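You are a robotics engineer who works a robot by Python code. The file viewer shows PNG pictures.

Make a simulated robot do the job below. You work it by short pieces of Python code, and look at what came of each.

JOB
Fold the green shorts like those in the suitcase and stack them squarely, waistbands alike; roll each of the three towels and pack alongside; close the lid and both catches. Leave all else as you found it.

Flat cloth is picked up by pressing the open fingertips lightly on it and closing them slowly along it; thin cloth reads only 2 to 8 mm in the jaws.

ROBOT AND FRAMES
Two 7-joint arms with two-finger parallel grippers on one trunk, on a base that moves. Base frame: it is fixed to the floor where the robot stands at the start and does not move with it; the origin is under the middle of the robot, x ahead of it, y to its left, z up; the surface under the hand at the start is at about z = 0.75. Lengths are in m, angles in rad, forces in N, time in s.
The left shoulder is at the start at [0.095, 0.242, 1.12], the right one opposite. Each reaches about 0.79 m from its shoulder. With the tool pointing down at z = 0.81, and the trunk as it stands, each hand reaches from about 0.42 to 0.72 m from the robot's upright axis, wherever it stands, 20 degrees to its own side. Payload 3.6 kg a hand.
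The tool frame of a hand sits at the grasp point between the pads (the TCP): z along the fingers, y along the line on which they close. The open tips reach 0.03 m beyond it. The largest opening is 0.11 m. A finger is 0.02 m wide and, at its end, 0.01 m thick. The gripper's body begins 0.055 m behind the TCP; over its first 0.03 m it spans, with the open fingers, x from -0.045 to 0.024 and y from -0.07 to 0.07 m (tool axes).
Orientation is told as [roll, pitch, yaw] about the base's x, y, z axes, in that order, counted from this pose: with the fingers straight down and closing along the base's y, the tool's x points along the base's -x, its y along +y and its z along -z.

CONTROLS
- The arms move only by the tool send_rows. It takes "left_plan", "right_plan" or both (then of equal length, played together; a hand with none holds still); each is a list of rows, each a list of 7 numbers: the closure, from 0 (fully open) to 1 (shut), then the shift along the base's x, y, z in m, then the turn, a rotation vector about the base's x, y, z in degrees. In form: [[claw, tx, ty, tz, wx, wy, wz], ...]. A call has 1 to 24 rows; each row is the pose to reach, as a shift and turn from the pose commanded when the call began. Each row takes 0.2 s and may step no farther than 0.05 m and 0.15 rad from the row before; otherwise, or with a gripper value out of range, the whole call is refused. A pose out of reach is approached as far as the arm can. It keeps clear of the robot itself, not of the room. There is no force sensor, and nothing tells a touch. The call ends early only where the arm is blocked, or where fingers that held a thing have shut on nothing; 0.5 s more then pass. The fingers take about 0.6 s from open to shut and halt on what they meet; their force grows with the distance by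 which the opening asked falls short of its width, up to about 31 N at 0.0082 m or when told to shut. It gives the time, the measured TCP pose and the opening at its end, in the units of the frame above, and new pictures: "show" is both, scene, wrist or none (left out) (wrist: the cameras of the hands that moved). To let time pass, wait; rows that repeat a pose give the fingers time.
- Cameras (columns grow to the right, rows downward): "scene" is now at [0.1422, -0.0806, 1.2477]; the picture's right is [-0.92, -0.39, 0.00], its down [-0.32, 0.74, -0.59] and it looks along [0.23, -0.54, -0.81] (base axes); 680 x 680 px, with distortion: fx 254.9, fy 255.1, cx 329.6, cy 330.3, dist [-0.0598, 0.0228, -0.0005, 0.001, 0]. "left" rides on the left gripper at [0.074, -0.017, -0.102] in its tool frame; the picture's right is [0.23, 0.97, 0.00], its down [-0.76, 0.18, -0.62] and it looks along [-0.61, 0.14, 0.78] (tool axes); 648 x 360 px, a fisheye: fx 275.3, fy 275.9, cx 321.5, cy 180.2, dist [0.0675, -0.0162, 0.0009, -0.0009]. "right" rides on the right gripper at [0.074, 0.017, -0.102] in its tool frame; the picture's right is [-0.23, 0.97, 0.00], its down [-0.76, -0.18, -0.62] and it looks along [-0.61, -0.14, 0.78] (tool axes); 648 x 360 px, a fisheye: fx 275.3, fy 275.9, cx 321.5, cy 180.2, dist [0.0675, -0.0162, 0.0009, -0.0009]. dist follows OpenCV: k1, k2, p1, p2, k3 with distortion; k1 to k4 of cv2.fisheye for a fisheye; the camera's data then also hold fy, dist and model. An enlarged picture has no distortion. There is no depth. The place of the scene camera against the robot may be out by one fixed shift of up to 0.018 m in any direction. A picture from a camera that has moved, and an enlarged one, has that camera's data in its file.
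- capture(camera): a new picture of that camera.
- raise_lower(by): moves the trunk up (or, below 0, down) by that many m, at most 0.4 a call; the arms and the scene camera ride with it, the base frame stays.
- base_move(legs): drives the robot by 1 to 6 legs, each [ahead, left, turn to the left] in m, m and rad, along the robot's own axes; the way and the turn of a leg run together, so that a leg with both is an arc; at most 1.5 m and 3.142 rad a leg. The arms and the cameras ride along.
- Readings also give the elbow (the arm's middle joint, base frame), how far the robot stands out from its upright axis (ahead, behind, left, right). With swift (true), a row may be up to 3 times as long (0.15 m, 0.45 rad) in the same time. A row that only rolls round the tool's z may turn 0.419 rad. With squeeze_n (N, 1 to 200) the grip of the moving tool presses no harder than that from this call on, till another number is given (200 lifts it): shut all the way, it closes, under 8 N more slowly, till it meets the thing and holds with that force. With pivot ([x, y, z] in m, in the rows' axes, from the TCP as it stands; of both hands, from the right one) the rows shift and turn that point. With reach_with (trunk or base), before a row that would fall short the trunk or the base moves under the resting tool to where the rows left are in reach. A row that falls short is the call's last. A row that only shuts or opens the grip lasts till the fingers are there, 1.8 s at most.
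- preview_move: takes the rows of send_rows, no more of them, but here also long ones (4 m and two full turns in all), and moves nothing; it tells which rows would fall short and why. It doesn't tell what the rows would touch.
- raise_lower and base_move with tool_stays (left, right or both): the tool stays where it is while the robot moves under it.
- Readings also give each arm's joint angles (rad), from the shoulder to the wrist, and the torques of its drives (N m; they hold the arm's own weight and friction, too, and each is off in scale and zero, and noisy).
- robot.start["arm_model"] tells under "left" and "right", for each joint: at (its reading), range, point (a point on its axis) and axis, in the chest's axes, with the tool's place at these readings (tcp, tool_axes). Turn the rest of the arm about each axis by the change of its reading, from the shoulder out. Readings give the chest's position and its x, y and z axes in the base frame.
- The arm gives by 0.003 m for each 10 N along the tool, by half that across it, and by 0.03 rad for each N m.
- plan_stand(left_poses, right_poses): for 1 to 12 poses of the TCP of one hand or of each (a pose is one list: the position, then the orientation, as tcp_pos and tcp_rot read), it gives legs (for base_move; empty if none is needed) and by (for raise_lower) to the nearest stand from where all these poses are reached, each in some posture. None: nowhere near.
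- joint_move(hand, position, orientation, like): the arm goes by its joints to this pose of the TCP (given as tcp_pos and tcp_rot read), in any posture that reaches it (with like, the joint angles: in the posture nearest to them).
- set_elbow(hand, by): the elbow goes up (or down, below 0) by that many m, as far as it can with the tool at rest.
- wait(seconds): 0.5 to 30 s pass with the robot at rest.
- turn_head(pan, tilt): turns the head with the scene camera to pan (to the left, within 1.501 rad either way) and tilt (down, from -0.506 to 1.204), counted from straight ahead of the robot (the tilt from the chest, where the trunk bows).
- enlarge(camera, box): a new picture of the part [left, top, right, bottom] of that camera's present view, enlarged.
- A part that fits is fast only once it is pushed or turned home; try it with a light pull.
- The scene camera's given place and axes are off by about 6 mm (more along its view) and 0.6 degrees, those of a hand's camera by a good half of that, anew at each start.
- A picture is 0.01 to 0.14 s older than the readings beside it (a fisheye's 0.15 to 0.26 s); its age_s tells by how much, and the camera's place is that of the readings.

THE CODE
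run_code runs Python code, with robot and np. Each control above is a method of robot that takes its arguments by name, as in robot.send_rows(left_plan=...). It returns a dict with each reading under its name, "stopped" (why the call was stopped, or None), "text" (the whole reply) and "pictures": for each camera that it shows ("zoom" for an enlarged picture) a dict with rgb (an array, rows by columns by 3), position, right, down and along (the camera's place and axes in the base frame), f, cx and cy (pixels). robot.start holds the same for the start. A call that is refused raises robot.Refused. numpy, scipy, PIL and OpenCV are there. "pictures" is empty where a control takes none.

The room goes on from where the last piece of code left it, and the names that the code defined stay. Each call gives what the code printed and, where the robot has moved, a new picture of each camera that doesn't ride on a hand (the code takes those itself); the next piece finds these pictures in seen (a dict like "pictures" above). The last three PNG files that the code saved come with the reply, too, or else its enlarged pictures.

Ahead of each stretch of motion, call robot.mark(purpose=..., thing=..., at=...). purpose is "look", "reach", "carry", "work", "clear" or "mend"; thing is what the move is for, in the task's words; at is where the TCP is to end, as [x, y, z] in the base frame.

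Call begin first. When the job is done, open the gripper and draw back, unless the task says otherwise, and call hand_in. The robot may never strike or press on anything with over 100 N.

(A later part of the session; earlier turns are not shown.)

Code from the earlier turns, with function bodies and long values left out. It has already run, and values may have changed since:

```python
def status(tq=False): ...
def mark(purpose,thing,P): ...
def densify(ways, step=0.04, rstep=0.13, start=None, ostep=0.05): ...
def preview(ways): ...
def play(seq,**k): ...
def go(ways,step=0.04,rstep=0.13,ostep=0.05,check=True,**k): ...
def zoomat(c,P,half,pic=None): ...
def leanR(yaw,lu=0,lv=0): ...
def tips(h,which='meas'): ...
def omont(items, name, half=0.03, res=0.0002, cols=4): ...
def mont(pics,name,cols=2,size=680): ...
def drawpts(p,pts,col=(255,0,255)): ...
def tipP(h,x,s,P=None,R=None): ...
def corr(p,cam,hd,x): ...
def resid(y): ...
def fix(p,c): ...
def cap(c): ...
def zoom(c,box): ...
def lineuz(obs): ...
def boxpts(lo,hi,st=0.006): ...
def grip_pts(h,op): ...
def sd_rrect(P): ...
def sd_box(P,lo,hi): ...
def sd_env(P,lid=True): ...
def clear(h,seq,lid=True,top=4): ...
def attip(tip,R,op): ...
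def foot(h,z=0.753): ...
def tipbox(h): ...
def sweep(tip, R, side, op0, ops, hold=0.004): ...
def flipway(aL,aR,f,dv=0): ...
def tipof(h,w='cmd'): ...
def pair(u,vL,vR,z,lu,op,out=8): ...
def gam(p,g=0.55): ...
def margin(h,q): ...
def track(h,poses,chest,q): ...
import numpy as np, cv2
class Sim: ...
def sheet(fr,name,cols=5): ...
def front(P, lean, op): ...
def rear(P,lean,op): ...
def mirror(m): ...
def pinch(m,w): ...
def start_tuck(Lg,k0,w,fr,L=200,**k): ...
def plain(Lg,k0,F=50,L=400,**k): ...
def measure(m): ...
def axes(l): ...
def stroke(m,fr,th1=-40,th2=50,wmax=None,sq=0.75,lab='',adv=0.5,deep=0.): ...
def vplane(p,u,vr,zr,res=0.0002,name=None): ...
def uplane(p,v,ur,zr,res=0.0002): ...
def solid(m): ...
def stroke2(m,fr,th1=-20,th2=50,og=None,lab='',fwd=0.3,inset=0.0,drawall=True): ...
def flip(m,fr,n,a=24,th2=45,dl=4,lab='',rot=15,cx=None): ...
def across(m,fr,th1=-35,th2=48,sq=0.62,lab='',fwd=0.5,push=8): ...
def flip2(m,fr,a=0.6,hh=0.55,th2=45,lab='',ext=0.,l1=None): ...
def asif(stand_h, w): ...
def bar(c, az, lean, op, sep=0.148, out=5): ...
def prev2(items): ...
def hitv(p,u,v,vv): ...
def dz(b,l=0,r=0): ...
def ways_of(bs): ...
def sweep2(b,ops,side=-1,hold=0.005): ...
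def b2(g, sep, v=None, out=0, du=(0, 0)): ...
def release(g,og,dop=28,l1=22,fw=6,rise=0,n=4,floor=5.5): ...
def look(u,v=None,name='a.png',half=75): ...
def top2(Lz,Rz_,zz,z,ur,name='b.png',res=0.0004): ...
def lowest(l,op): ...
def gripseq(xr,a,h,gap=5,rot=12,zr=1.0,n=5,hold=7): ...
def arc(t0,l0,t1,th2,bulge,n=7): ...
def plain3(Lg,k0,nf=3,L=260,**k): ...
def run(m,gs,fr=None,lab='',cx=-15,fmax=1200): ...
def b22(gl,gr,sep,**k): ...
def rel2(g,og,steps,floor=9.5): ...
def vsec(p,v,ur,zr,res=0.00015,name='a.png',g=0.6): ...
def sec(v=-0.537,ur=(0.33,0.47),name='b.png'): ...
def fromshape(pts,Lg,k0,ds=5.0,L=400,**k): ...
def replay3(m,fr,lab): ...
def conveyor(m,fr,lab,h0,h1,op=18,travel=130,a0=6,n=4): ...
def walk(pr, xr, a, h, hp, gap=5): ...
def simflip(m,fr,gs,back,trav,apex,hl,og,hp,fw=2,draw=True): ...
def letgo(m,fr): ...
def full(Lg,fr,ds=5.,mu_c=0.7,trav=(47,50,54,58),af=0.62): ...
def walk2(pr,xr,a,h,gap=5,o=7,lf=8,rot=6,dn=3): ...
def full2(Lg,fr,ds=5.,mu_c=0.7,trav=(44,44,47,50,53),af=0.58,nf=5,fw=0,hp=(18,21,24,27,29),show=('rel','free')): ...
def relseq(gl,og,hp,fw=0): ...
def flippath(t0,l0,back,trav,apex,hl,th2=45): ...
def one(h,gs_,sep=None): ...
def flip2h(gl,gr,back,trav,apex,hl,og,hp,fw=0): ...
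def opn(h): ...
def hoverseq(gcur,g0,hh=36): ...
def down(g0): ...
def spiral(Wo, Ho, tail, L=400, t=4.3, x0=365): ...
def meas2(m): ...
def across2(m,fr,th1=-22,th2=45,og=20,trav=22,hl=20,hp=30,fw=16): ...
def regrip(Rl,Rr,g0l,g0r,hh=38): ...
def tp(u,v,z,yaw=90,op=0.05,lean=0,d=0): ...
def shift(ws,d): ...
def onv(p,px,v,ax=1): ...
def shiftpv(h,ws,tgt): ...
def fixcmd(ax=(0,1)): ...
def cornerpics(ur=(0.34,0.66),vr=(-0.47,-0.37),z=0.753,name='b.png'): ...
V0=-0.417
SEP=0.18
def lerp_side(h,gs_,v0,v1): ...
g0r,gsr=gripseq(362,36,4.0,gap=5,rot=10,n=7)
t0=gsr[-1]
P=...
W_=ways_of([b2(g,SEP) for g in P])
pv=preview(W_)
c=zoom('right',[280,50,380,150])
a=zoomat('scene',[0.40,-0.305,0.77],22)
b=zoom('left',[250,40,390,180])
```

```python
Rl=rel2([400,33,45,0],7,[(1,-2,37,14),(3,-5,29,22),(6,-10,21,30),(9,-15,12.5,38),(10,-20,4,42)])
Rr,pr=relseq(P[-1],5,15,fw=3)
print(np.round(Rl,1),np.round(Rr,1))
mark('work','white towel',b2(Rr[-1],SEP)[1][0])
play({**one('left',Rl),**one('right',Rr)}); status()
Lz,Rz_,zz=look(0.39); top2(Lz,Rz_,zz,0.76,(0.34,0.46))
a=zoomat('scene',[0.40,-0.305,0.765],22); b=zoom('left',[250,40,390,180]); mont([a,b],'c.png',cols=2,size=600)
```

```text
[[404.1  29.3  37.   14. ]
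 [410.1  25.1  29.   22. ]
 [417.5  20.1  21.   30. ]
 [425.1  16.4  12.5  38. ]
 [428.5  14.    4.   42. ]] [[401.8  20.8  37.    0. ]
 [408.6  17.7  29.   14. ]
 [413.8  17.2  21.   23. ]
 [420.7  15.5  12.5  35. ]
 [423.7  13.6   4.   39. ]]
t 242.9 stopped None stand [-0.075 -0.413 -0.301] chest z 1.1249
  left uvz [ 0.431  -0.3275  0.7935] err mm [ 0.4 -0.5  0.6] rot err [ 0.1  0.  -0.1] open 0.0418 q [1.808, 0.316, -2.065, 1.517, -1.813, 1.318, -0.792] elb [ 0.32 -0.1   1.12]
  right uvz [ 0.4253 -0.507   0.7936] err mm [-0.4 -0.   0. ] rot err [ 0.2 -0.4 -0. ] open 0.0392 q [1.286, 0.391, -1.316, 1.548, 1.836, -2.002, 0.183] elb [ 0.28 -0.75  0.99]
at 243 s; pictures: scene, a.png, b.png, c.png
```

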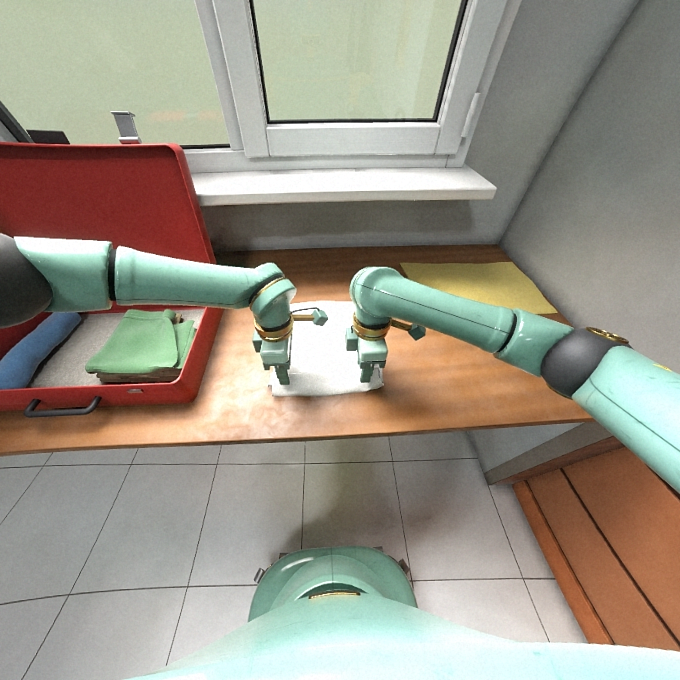

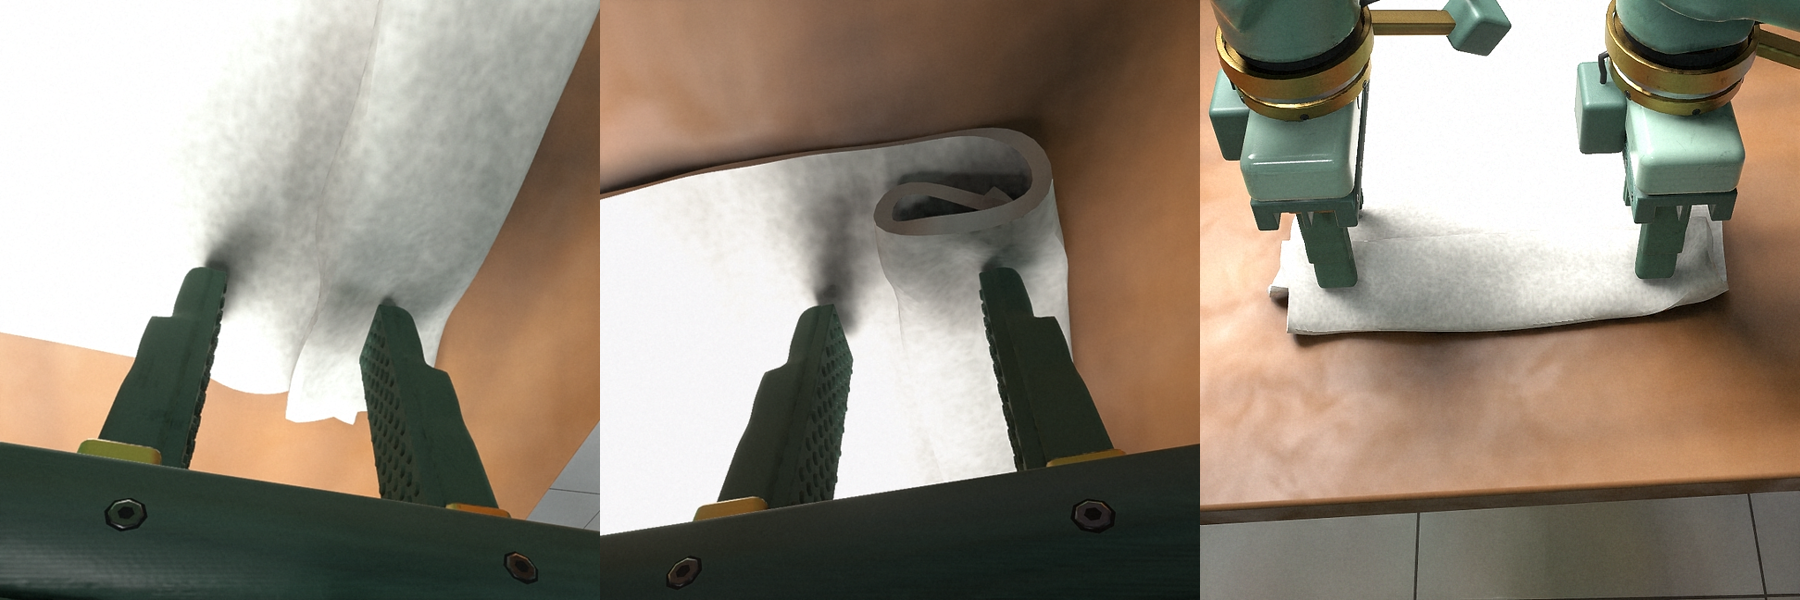

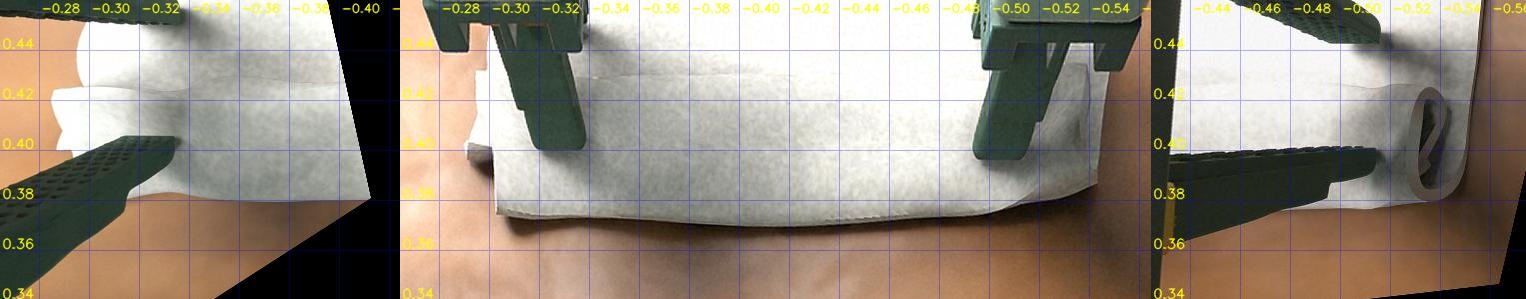

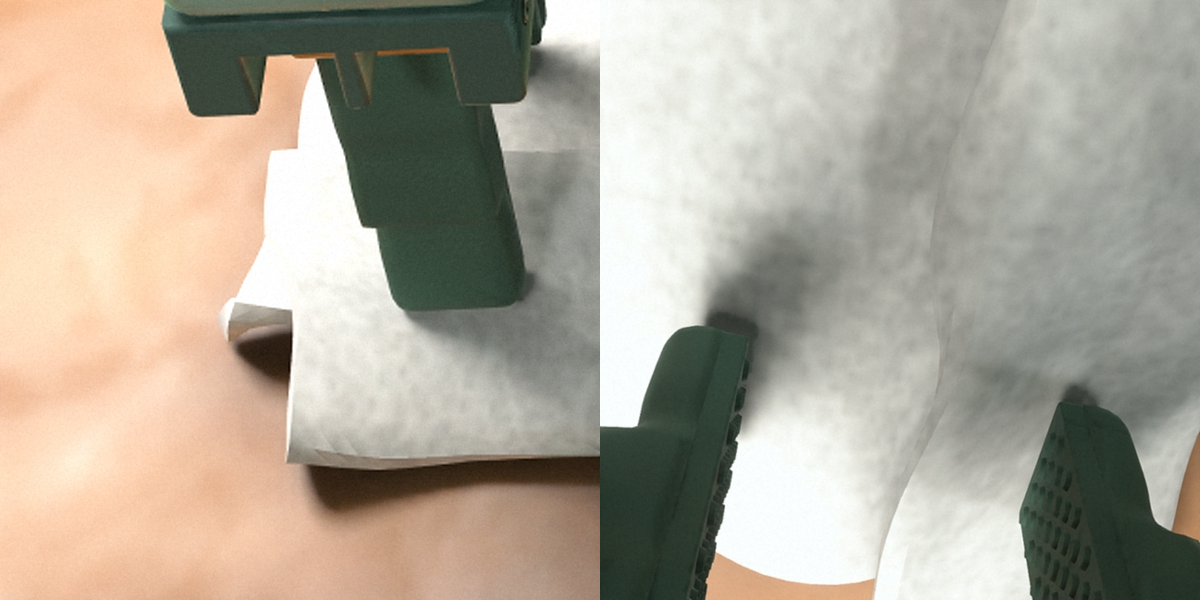

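```python
g0r,gsr=gripseq(374,30,7.5,gap=6,rot=6,n=6)
hr=hoverseq(Rr[-1],g0r,36)
mark('work','white towel',b2(g0r,SEP)[1][0])
play(one('right',hr)); status()
Lz,Rz_,zz=look(0.39); top2(Lz,Rz_,zz,0.762,(0.34,0.46))
```

```text
t 244.3 stopped None stand [-0.075 -0.413 -0.301] chest z 1.1248
  left uvz [ 0.431  -0.3274  0.7934] err mm [ 0.4 -0.4  0.5] rot err [ 0.2  0.2 -0.1] open 0.0418 q [1.808, 0.316, -2.063, 1.513, -1.81, 1.321, -0.796] elb [ 0.32 -0.1   1.12]
  right uvz [ 0.3749 -0.5071  0.8188] err mm [ 0.2 -0.1 -0.6] rot err [ 0.1  0.1 -0. ] open 0.0392 q [1.288, 0.515, -1.391, 1.977, 1.646, -2.005, 0.482] elb [ 0.27 -0.79  0.99]
at 244 s; pictures: scene, a.png, b.png
```

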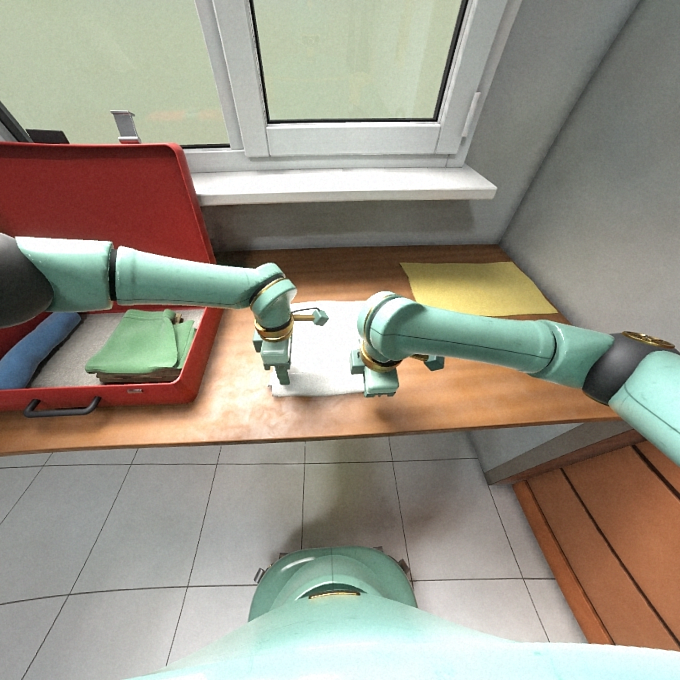

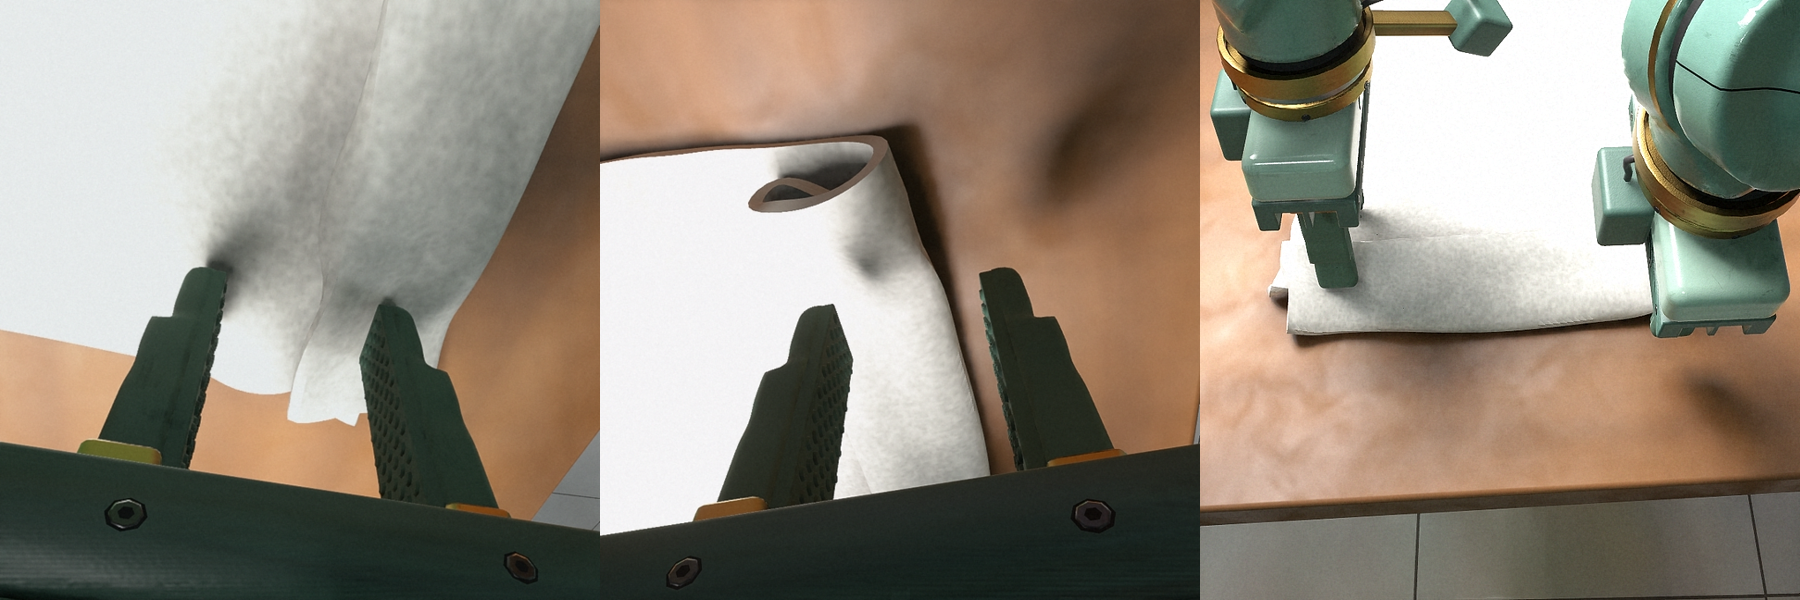

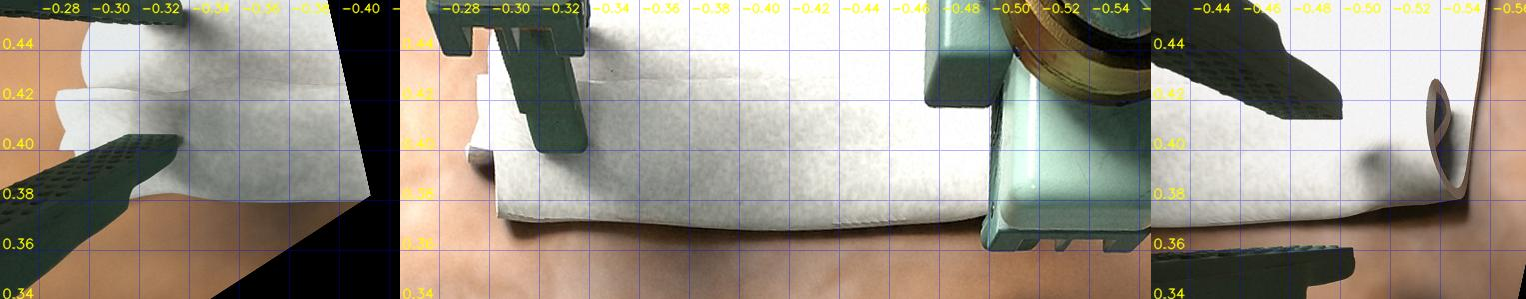

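```python
def finish_regrip(hr_last,Rl_last,g0l,g0r,gsl,gsr,hh=36):
    wl=hoverseq(Rl_last,g0l,hh)+down(g0l); dr=down(g0r)
    wl=[np.array(Rl_last)]*1+wl; prr=dr+[dr[-1]]*(len(wl)-len(dr))
    return {**one('left',wl+gsl),**one('right',prr+gsr)}
def doflip(gl,gr,back,trav,apex,hl,hp,fw,dv=0,what='white towel'):
    global V0
    og=min(13,max(6,(opn('left')+opn('right'))/2-1))
    Pl,Pr,Rl,Rr=flip2h(gl,gr,back,trav,apex,hl,og,hp,fw=fw); n=len(Pl); W_={'left':[],'right':[]}
    for k,(a,b) in enumerate(zip(Pl+Rl,Pr+Rr)):
        f=np.clip((k-2)/(n-3),0,1); q=b22(a,b,SEP,v=V0+dv*f); W_['left'].append(q[0]); W_['right'].append(q[1])
    pv=preview(W_); print(np.round(Pl[-1]),np.round(Pr[-1]),pv); assert 'every row' in pv
    mark('work',what,W_['right'][n-1][0]); play(W_); V0+=dv; status(); return Rl,Rr
g0r,gsr=gripseq(375,30,7.5,gap=6,rot=6,n=6); g0l,gsl=gripseq(377,29,7.0,gap=7,rot=6,n=6)
play(finish_regrip(hr[-1],Rl[-1],g0l,g0r,gsl,gsr)); status()
Lz,Rz_,zz=look(0.39,name='c.png')
assert opn('left')>5 and opn('right')>5
Rl,Rr=doflip(gsl[-1],gsr[-1],(45,44),(46,46),37,20,18,2,dv=-0.004)
Lz,Rz_,zz=look(0.39); top2(Lz,Rz_,zz,0.762,(0.34,0.46))
```

```text
t 247.6 stopped None stand [-0.075 -0.413 -0.301] chest z 1.1252
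  left uvz [ 0.4001 -0.3277  0.7882] err mm [-0.7 -0.7  1.4] rot err [-0.2 -0.3 -0.2] open 0.0043 q [1.831, 0.367, -2.105, 1.754, -2.03, 1.223, -0.485] elb [ 0.32 -0.09  1.12]
  right uvz [ 0.3989 -0.5064  0.7902] err mm [-0.6  0.6  2. ] rot err [ 0.2 -0.1  0.2] open 0.0081 q [1.257, 0.463, -1.367, 1.768, 1.67, -1.939, 0.297] elb [ 0.27 -0.77  0.98]
Traceback (most recent call last):
  File "code146", line 16, in <module>
    assert opn('left')>5 and opn('right')>5
           ^^^^^^^^^^^^^^^^^^^^^^^^^^^^^^^^
AssertionError
at 248 s; pictures: scene, c.png
```

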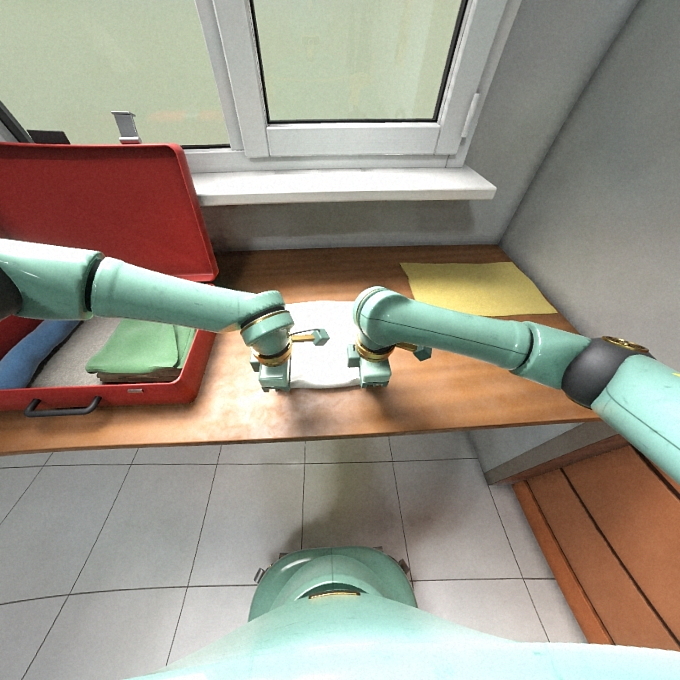

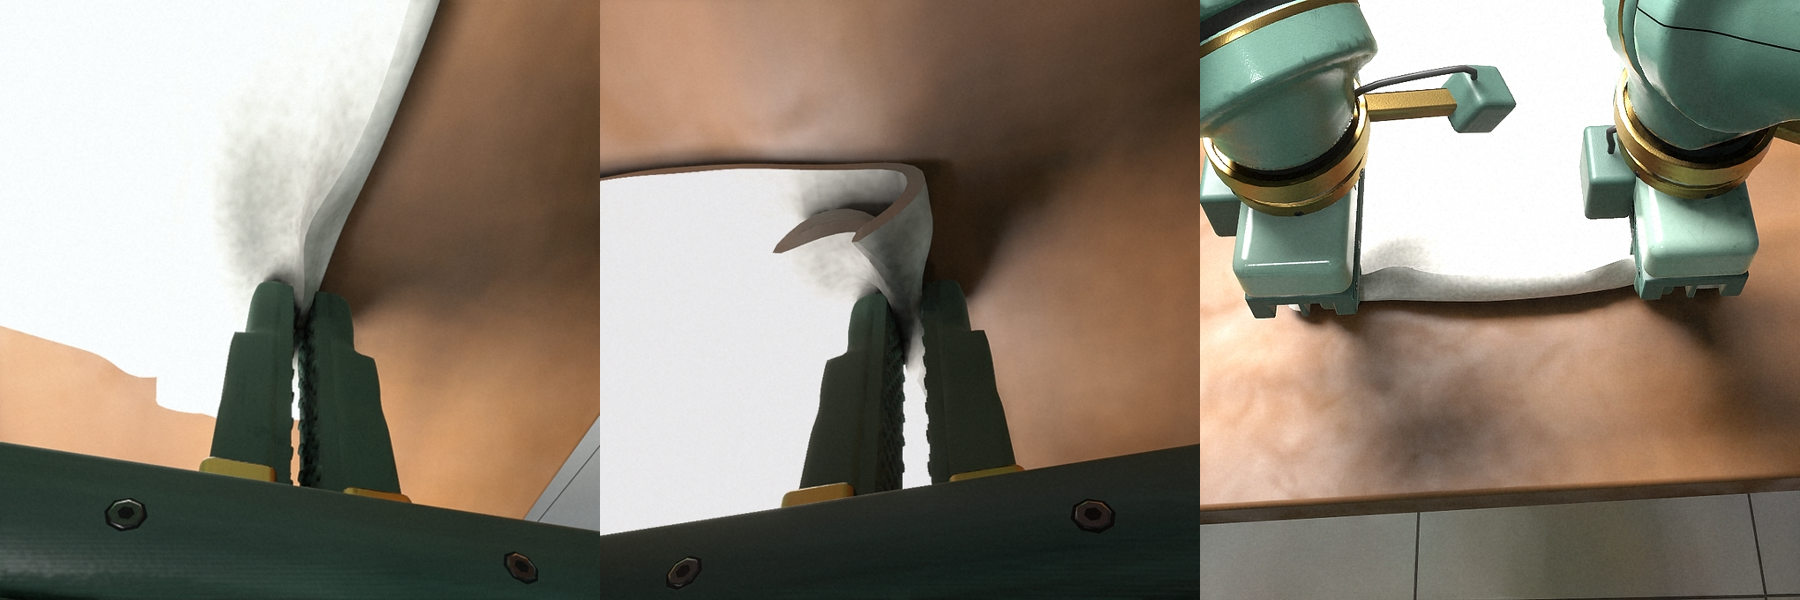

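```python
Rl,Rr=doflip(gsl[-1],gsr[-1],(45,44),(46,46),38,20,18,2,dv=-0.004)
Lz,Rz_,zz=look(0.39); top2(Lz,Rz_,zz,0.762,(0.34,0.46))
```

```text
[399.  20.  45.   0.] [399.  20.  45.   0.] every row is in reach
t 250.8 stopped None stand [-0.075 -0.413 -0.301] chest z 1.1244
  left uvz [ 0.4201 -0.331   0.7953] err mm [-0.3  0.  -0.2] rot err [ 0.1 -0.3 -0.1] open 0.0403 q [1.791, 0.337, -2.023, 1.569, -1.876, 1.353, -0.75] elb [ 0.32 -0.1   1.11]
  right uvz [ 0.421  -0.5107  0.7966] err mm [0.5 0.3 0.1] rot err [ 0.1 -0.2 -0. ] open 0.0403 q [1.347, 0.421, -1.398, 1.58, 1.866, -1.936, 0.182] elb [ 0.28 -0.76  1.  ]
at 251 s; pictures: scene, a.png, b.png
```

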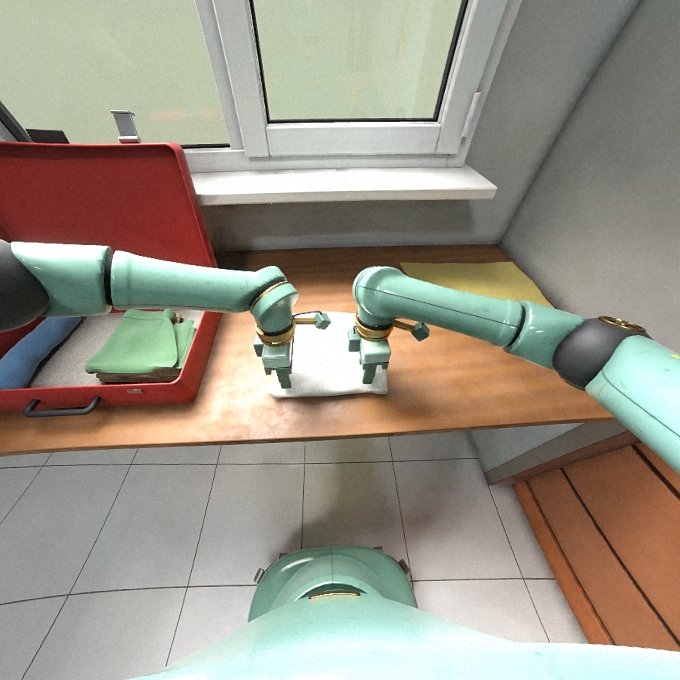

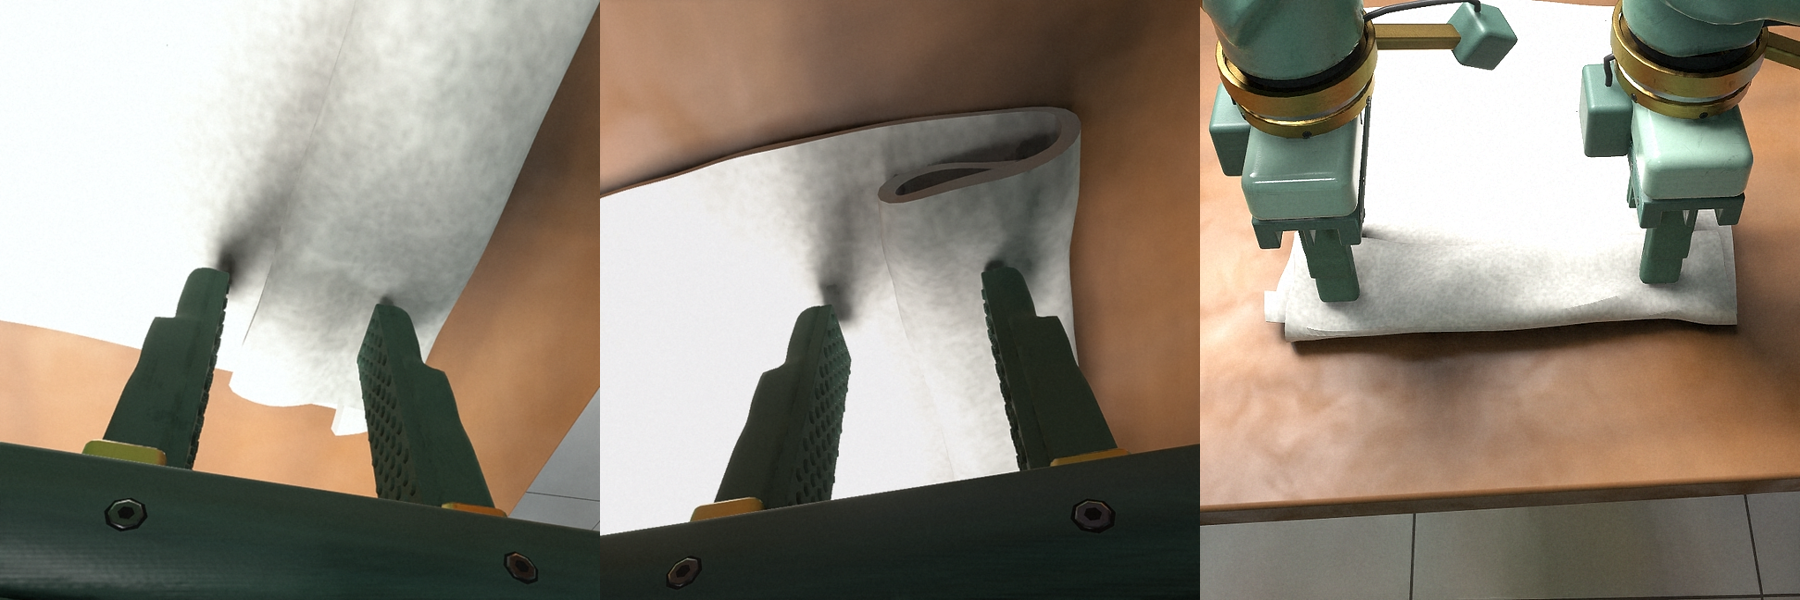

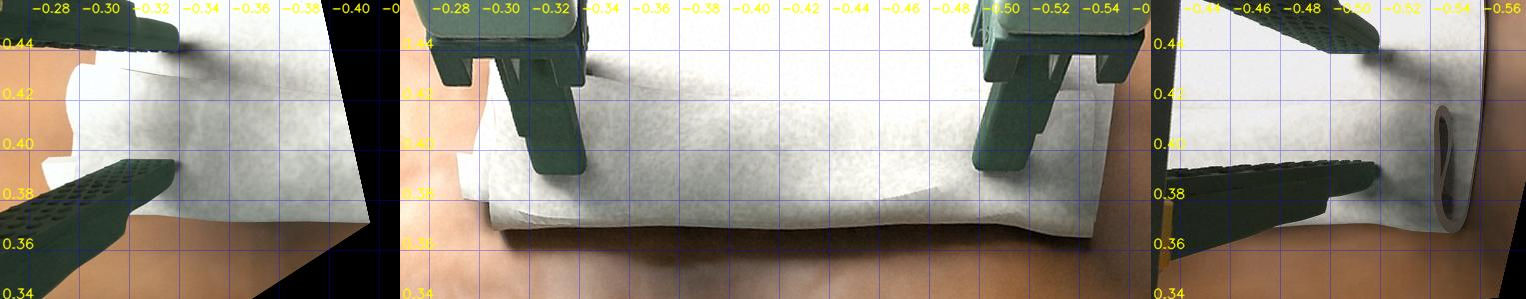

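```python
def cycle_grip(Rl,Rr,xl,xr,al,ar,hl,hr_,hh=38,gap=7,rot=5,what='white towel'):
    g0r,gsr=gripseq(xr,ar,hr_,gap=gap,rot=rot,n=6); g0l,gsl=gripseq(xl,al,hl,gap=gap,rot=rot,n=6)
    pl,prr=regrip(Rl[-1],Rr[-1],g0l,g0r,hh)
    W_={**one('left',pl+gsl),**one('right',prr+gsr)}; pv=preview(W_); assert 'every row' in pv,pv
    mark('work',what,b2(gsr[-1],SEP)[1][0]); play(W_); status(); return gsl,gsr
gsl,gsr=cycle_grip(Rl,Rr,369,366,34,33,9.5,10,hh=36)
Lz,Rz_,zz=look(0.39,name='c.png')
```

```text
t 255.2 stopped None stand [-0.075 -0.413 -0.301] chest z 1.1247
  left uvz [ 0.3956 -0.3316  0.7915] err mm [-0.8 -0.6  2.5] rot err [-0.1 -0.  -0.1] open 0.0083 q [1.813, 0.379, -2.072, 1.803, -2.131, 1.267, -0.428] elb [ 0.31 -0.08  1.12]
  right uvz [ 0.3915 -0.51    0.7937] err mm [-0.4  1.   3.3] rot err [ 0.2 -0.   0.2] open 0.0094 q [1.295, 0.501, -1.431, 1.847, 1.623, -1.883, 0.339] elb [ 0.27 -0.78  0.99]
at 255 s; pictures: scene, c.png
```

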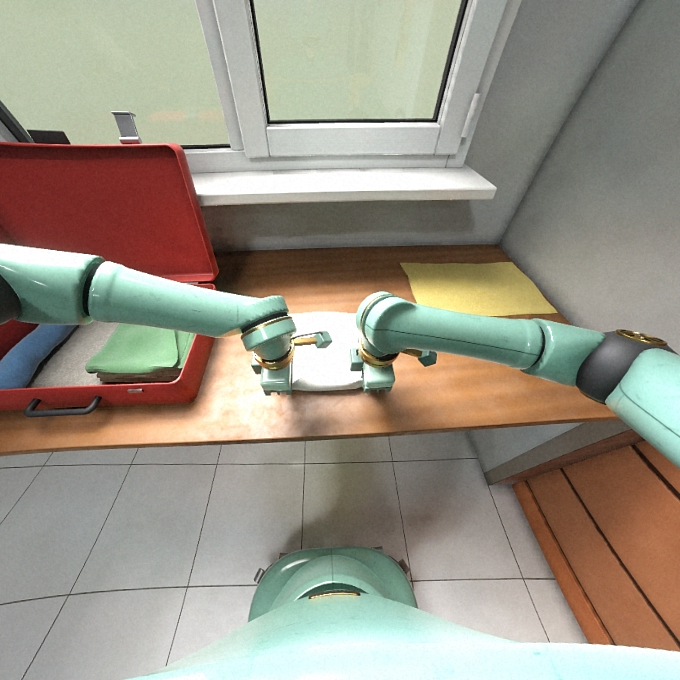

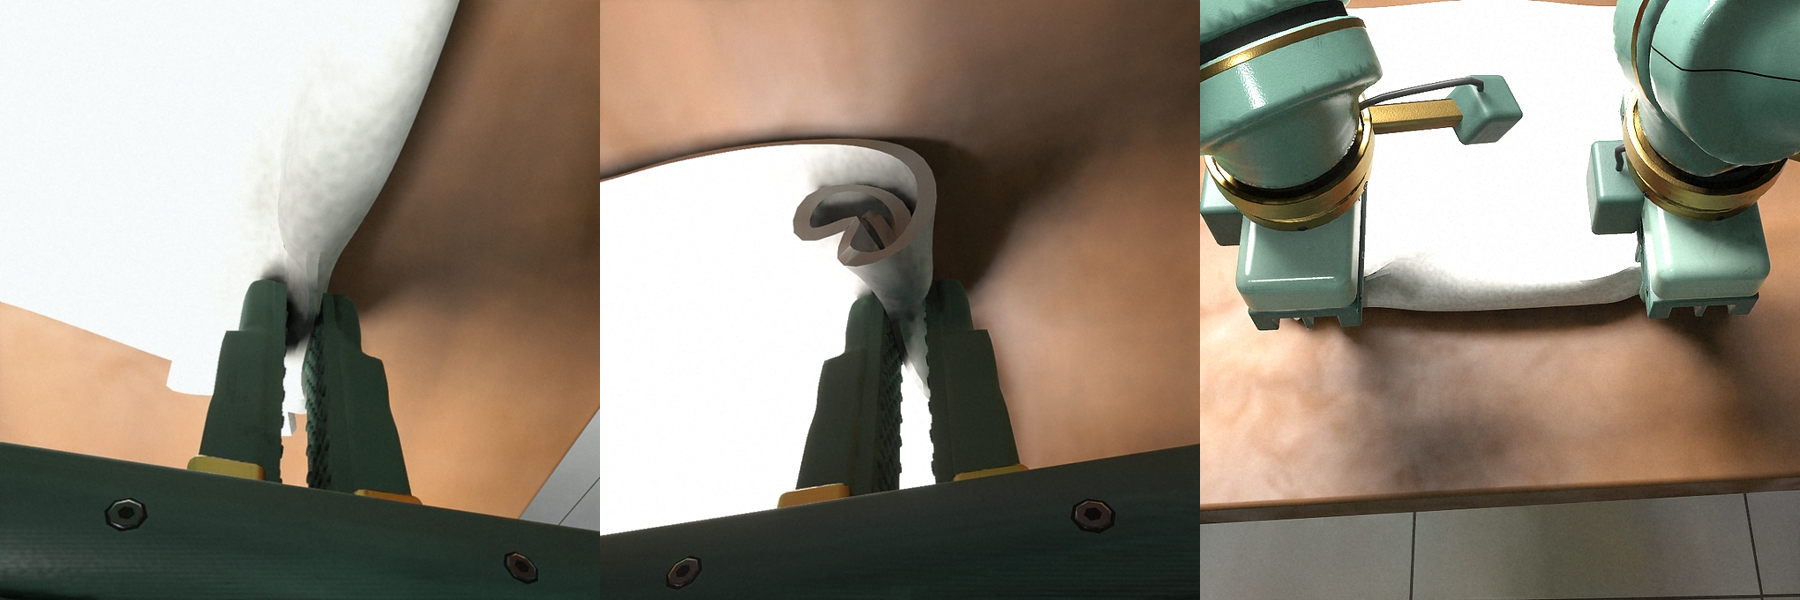

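```python
Rl,Rr=doflip(gsl[-1],gsr[-1],(42,38),(46,46),40,22,20,4,dv=-0.005)
Lz,Rz_,zz=look(0.39); top2(Lz,Rz_,zz,0.762,(0.34,0.62))
```

```text
[399.  22.  45.   0.] [399.  22.  45.   0.] every row is in reach
t 258.2 stopped None stand [-0.075 -0.413 -0.301] chest z 1.1246
  left uvz [ 0.4227 -0.3356  0.7977] err mm [-0.   0.4  0.2] rot err [-0.1 -0.1 -0.2] open 0.0418 q [1.831, 0.302, -2.079, 1.55, -1.798, 1.3, -0.749] elb [ 0.32 -0.11  1.12]
  right uvz [ 0.4227 -0.5161  0.799 ] err mm [ 0.  -0.1  0.5] rot err [ 0.2 -0.2 -0.1] open 0.0416 q [1.4, 0.44, -1.461, 1.581, 1.883, -1.873, 0.154] elb [ 0.29 -0.76  1.01]
at 258 s; pictures: scene, a.png, b.png
```

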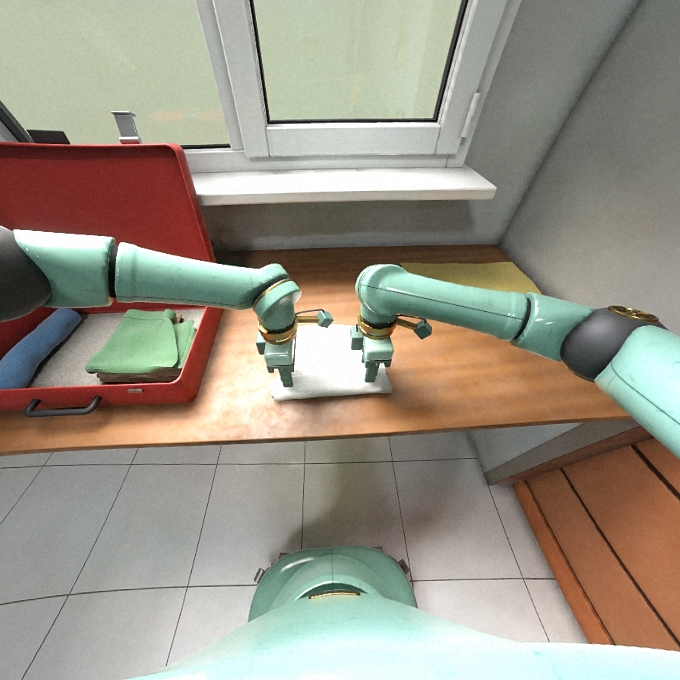

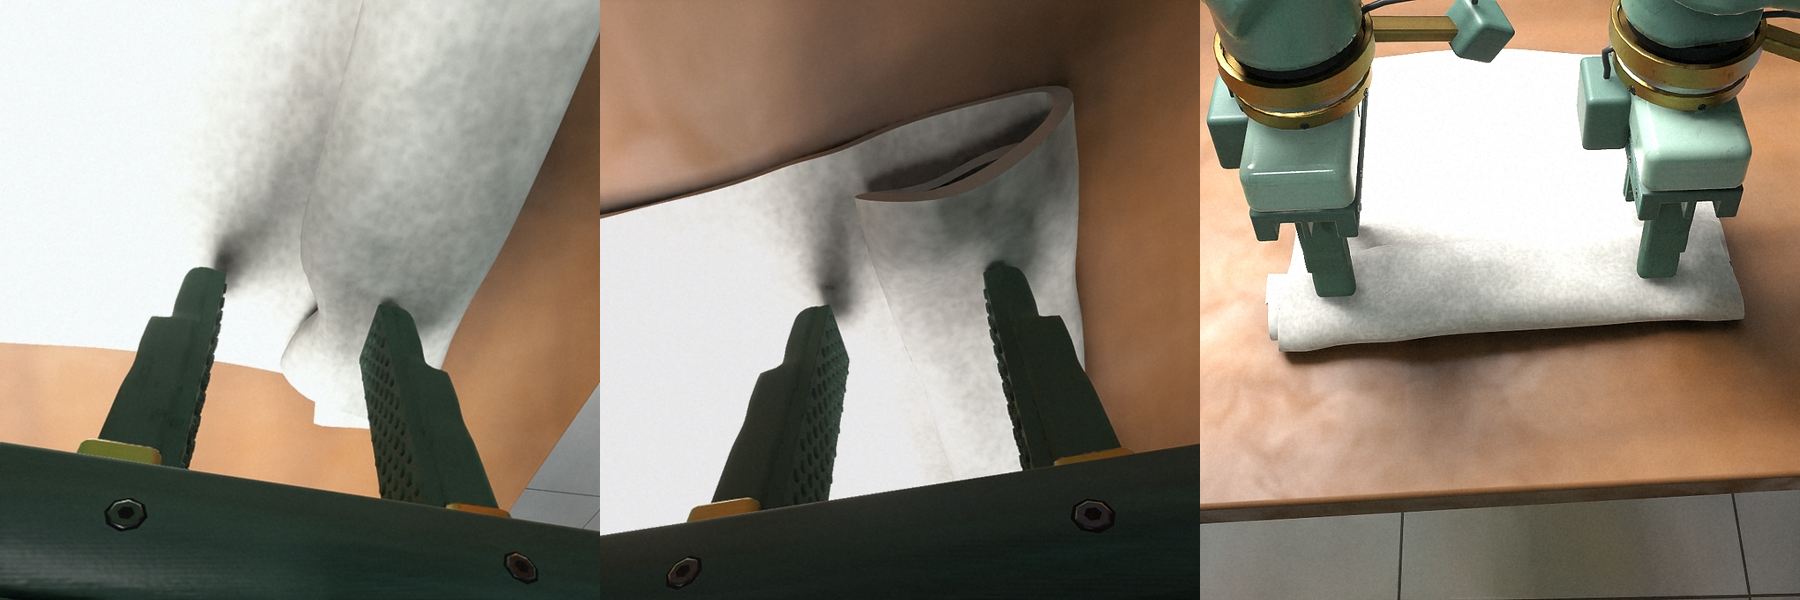

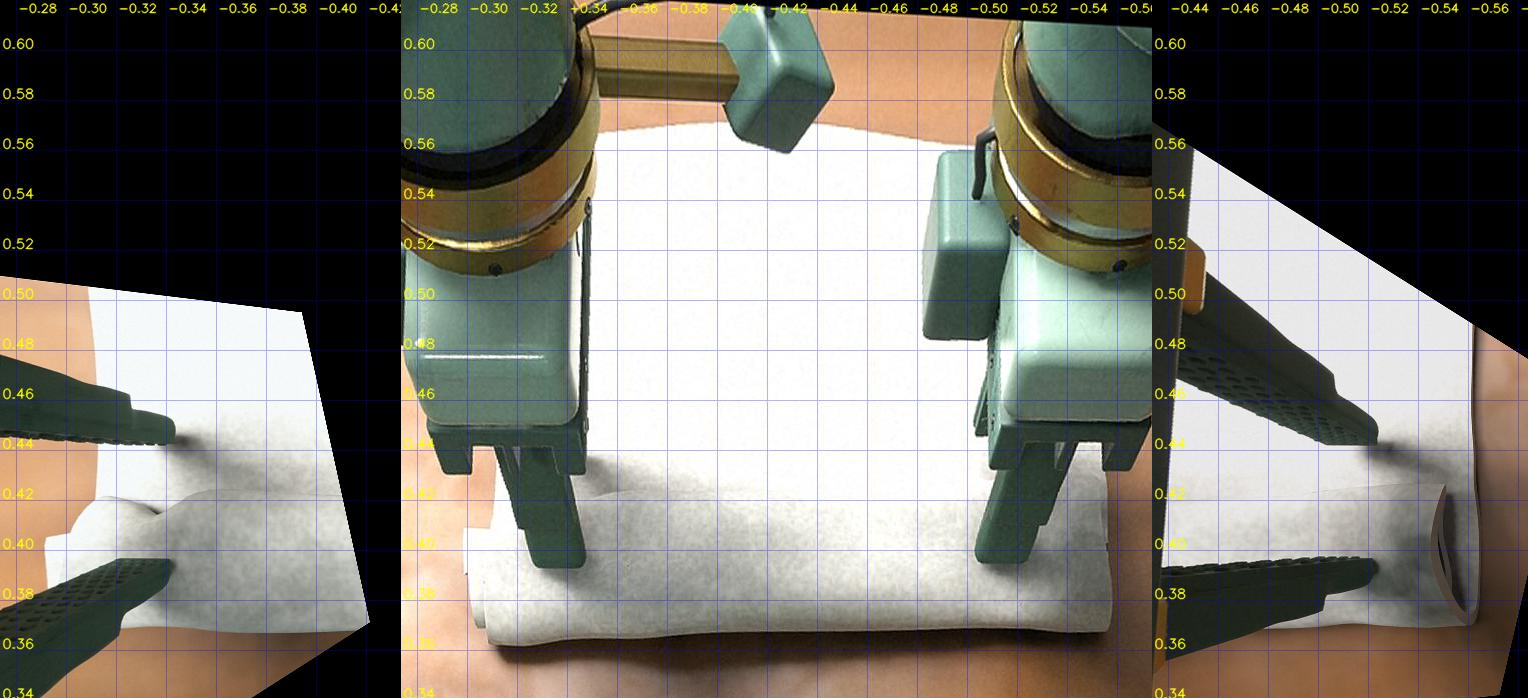

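```python
gsl,gsr=cycle_grip(Rl,Rr,363,367,36,35,12,12.5,hh=38)
Lz,Rz_,zz=look(0.39,name='c.png')
assert opn('left')>5 and opn('right')>5
Rl,Rr=doflip(gsl[-1],gsr[-1],(37,39),(46,46),42,24,23,5)
Lz,Rz_,zz=look(0.39); top2(Lz,Rz_,zz,0.762,(0.34,0.56))
```

```text
t 262.4 stopped None stand [-0.075 -0.413 -0.301] chest z 1.1249
  left uvz [ 0.3903 -0.3366  0.7931] err mm [-0.9 -0.6  1.9] rot err [-0.2 -0.2 -0.1] open 0.0085 q [1.873, 0.34, -2.147, 1.847, -2.14, 1.192, -0.305] elb [ 0.32 -0.09  1.13]
  right uvz [ 0.3933 -0.5145  0.7964] err mm [-0.6  1.5  3.8] rot err [ 0.2 -0.4 -0.1] open 0.0104 q [1.368, 0.527, -1.524, 1.88, 1.581, -1.794, 0.353] elb [ 0.27 -0.79  1.01]
[400.  24.  45.   0.] [401.  24.  45.   0.] every row is in reach
t 265.9 stopped None stand [-0.075 -0.413 -0.301] chest z 1.1241
  left uvz [ 0.4249 -0.3356  0.801 ] err mm [0.1 0.4 0.6] rot err [-0.   0.1  0.1] open 0.0425 q [1.829, 0.305, -2.063, 1.543, -1.801, 1.323, -0.763] elb [ 0.32 -0.1   1.12]
  right uvz [ 0.4257 -0.5162  0.8017] err mm [-0.1 -0.2  0.3] rot err [ 0.2  0.  -0. ] open 0.0425 q [1.443, 0.438, -1.508, 1.569, 1.908, -1.834, 0.134] elb [ 0.29 -0.76  1.02]
at 266 s; pictures: scene, c.png, a.png, b.png
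```

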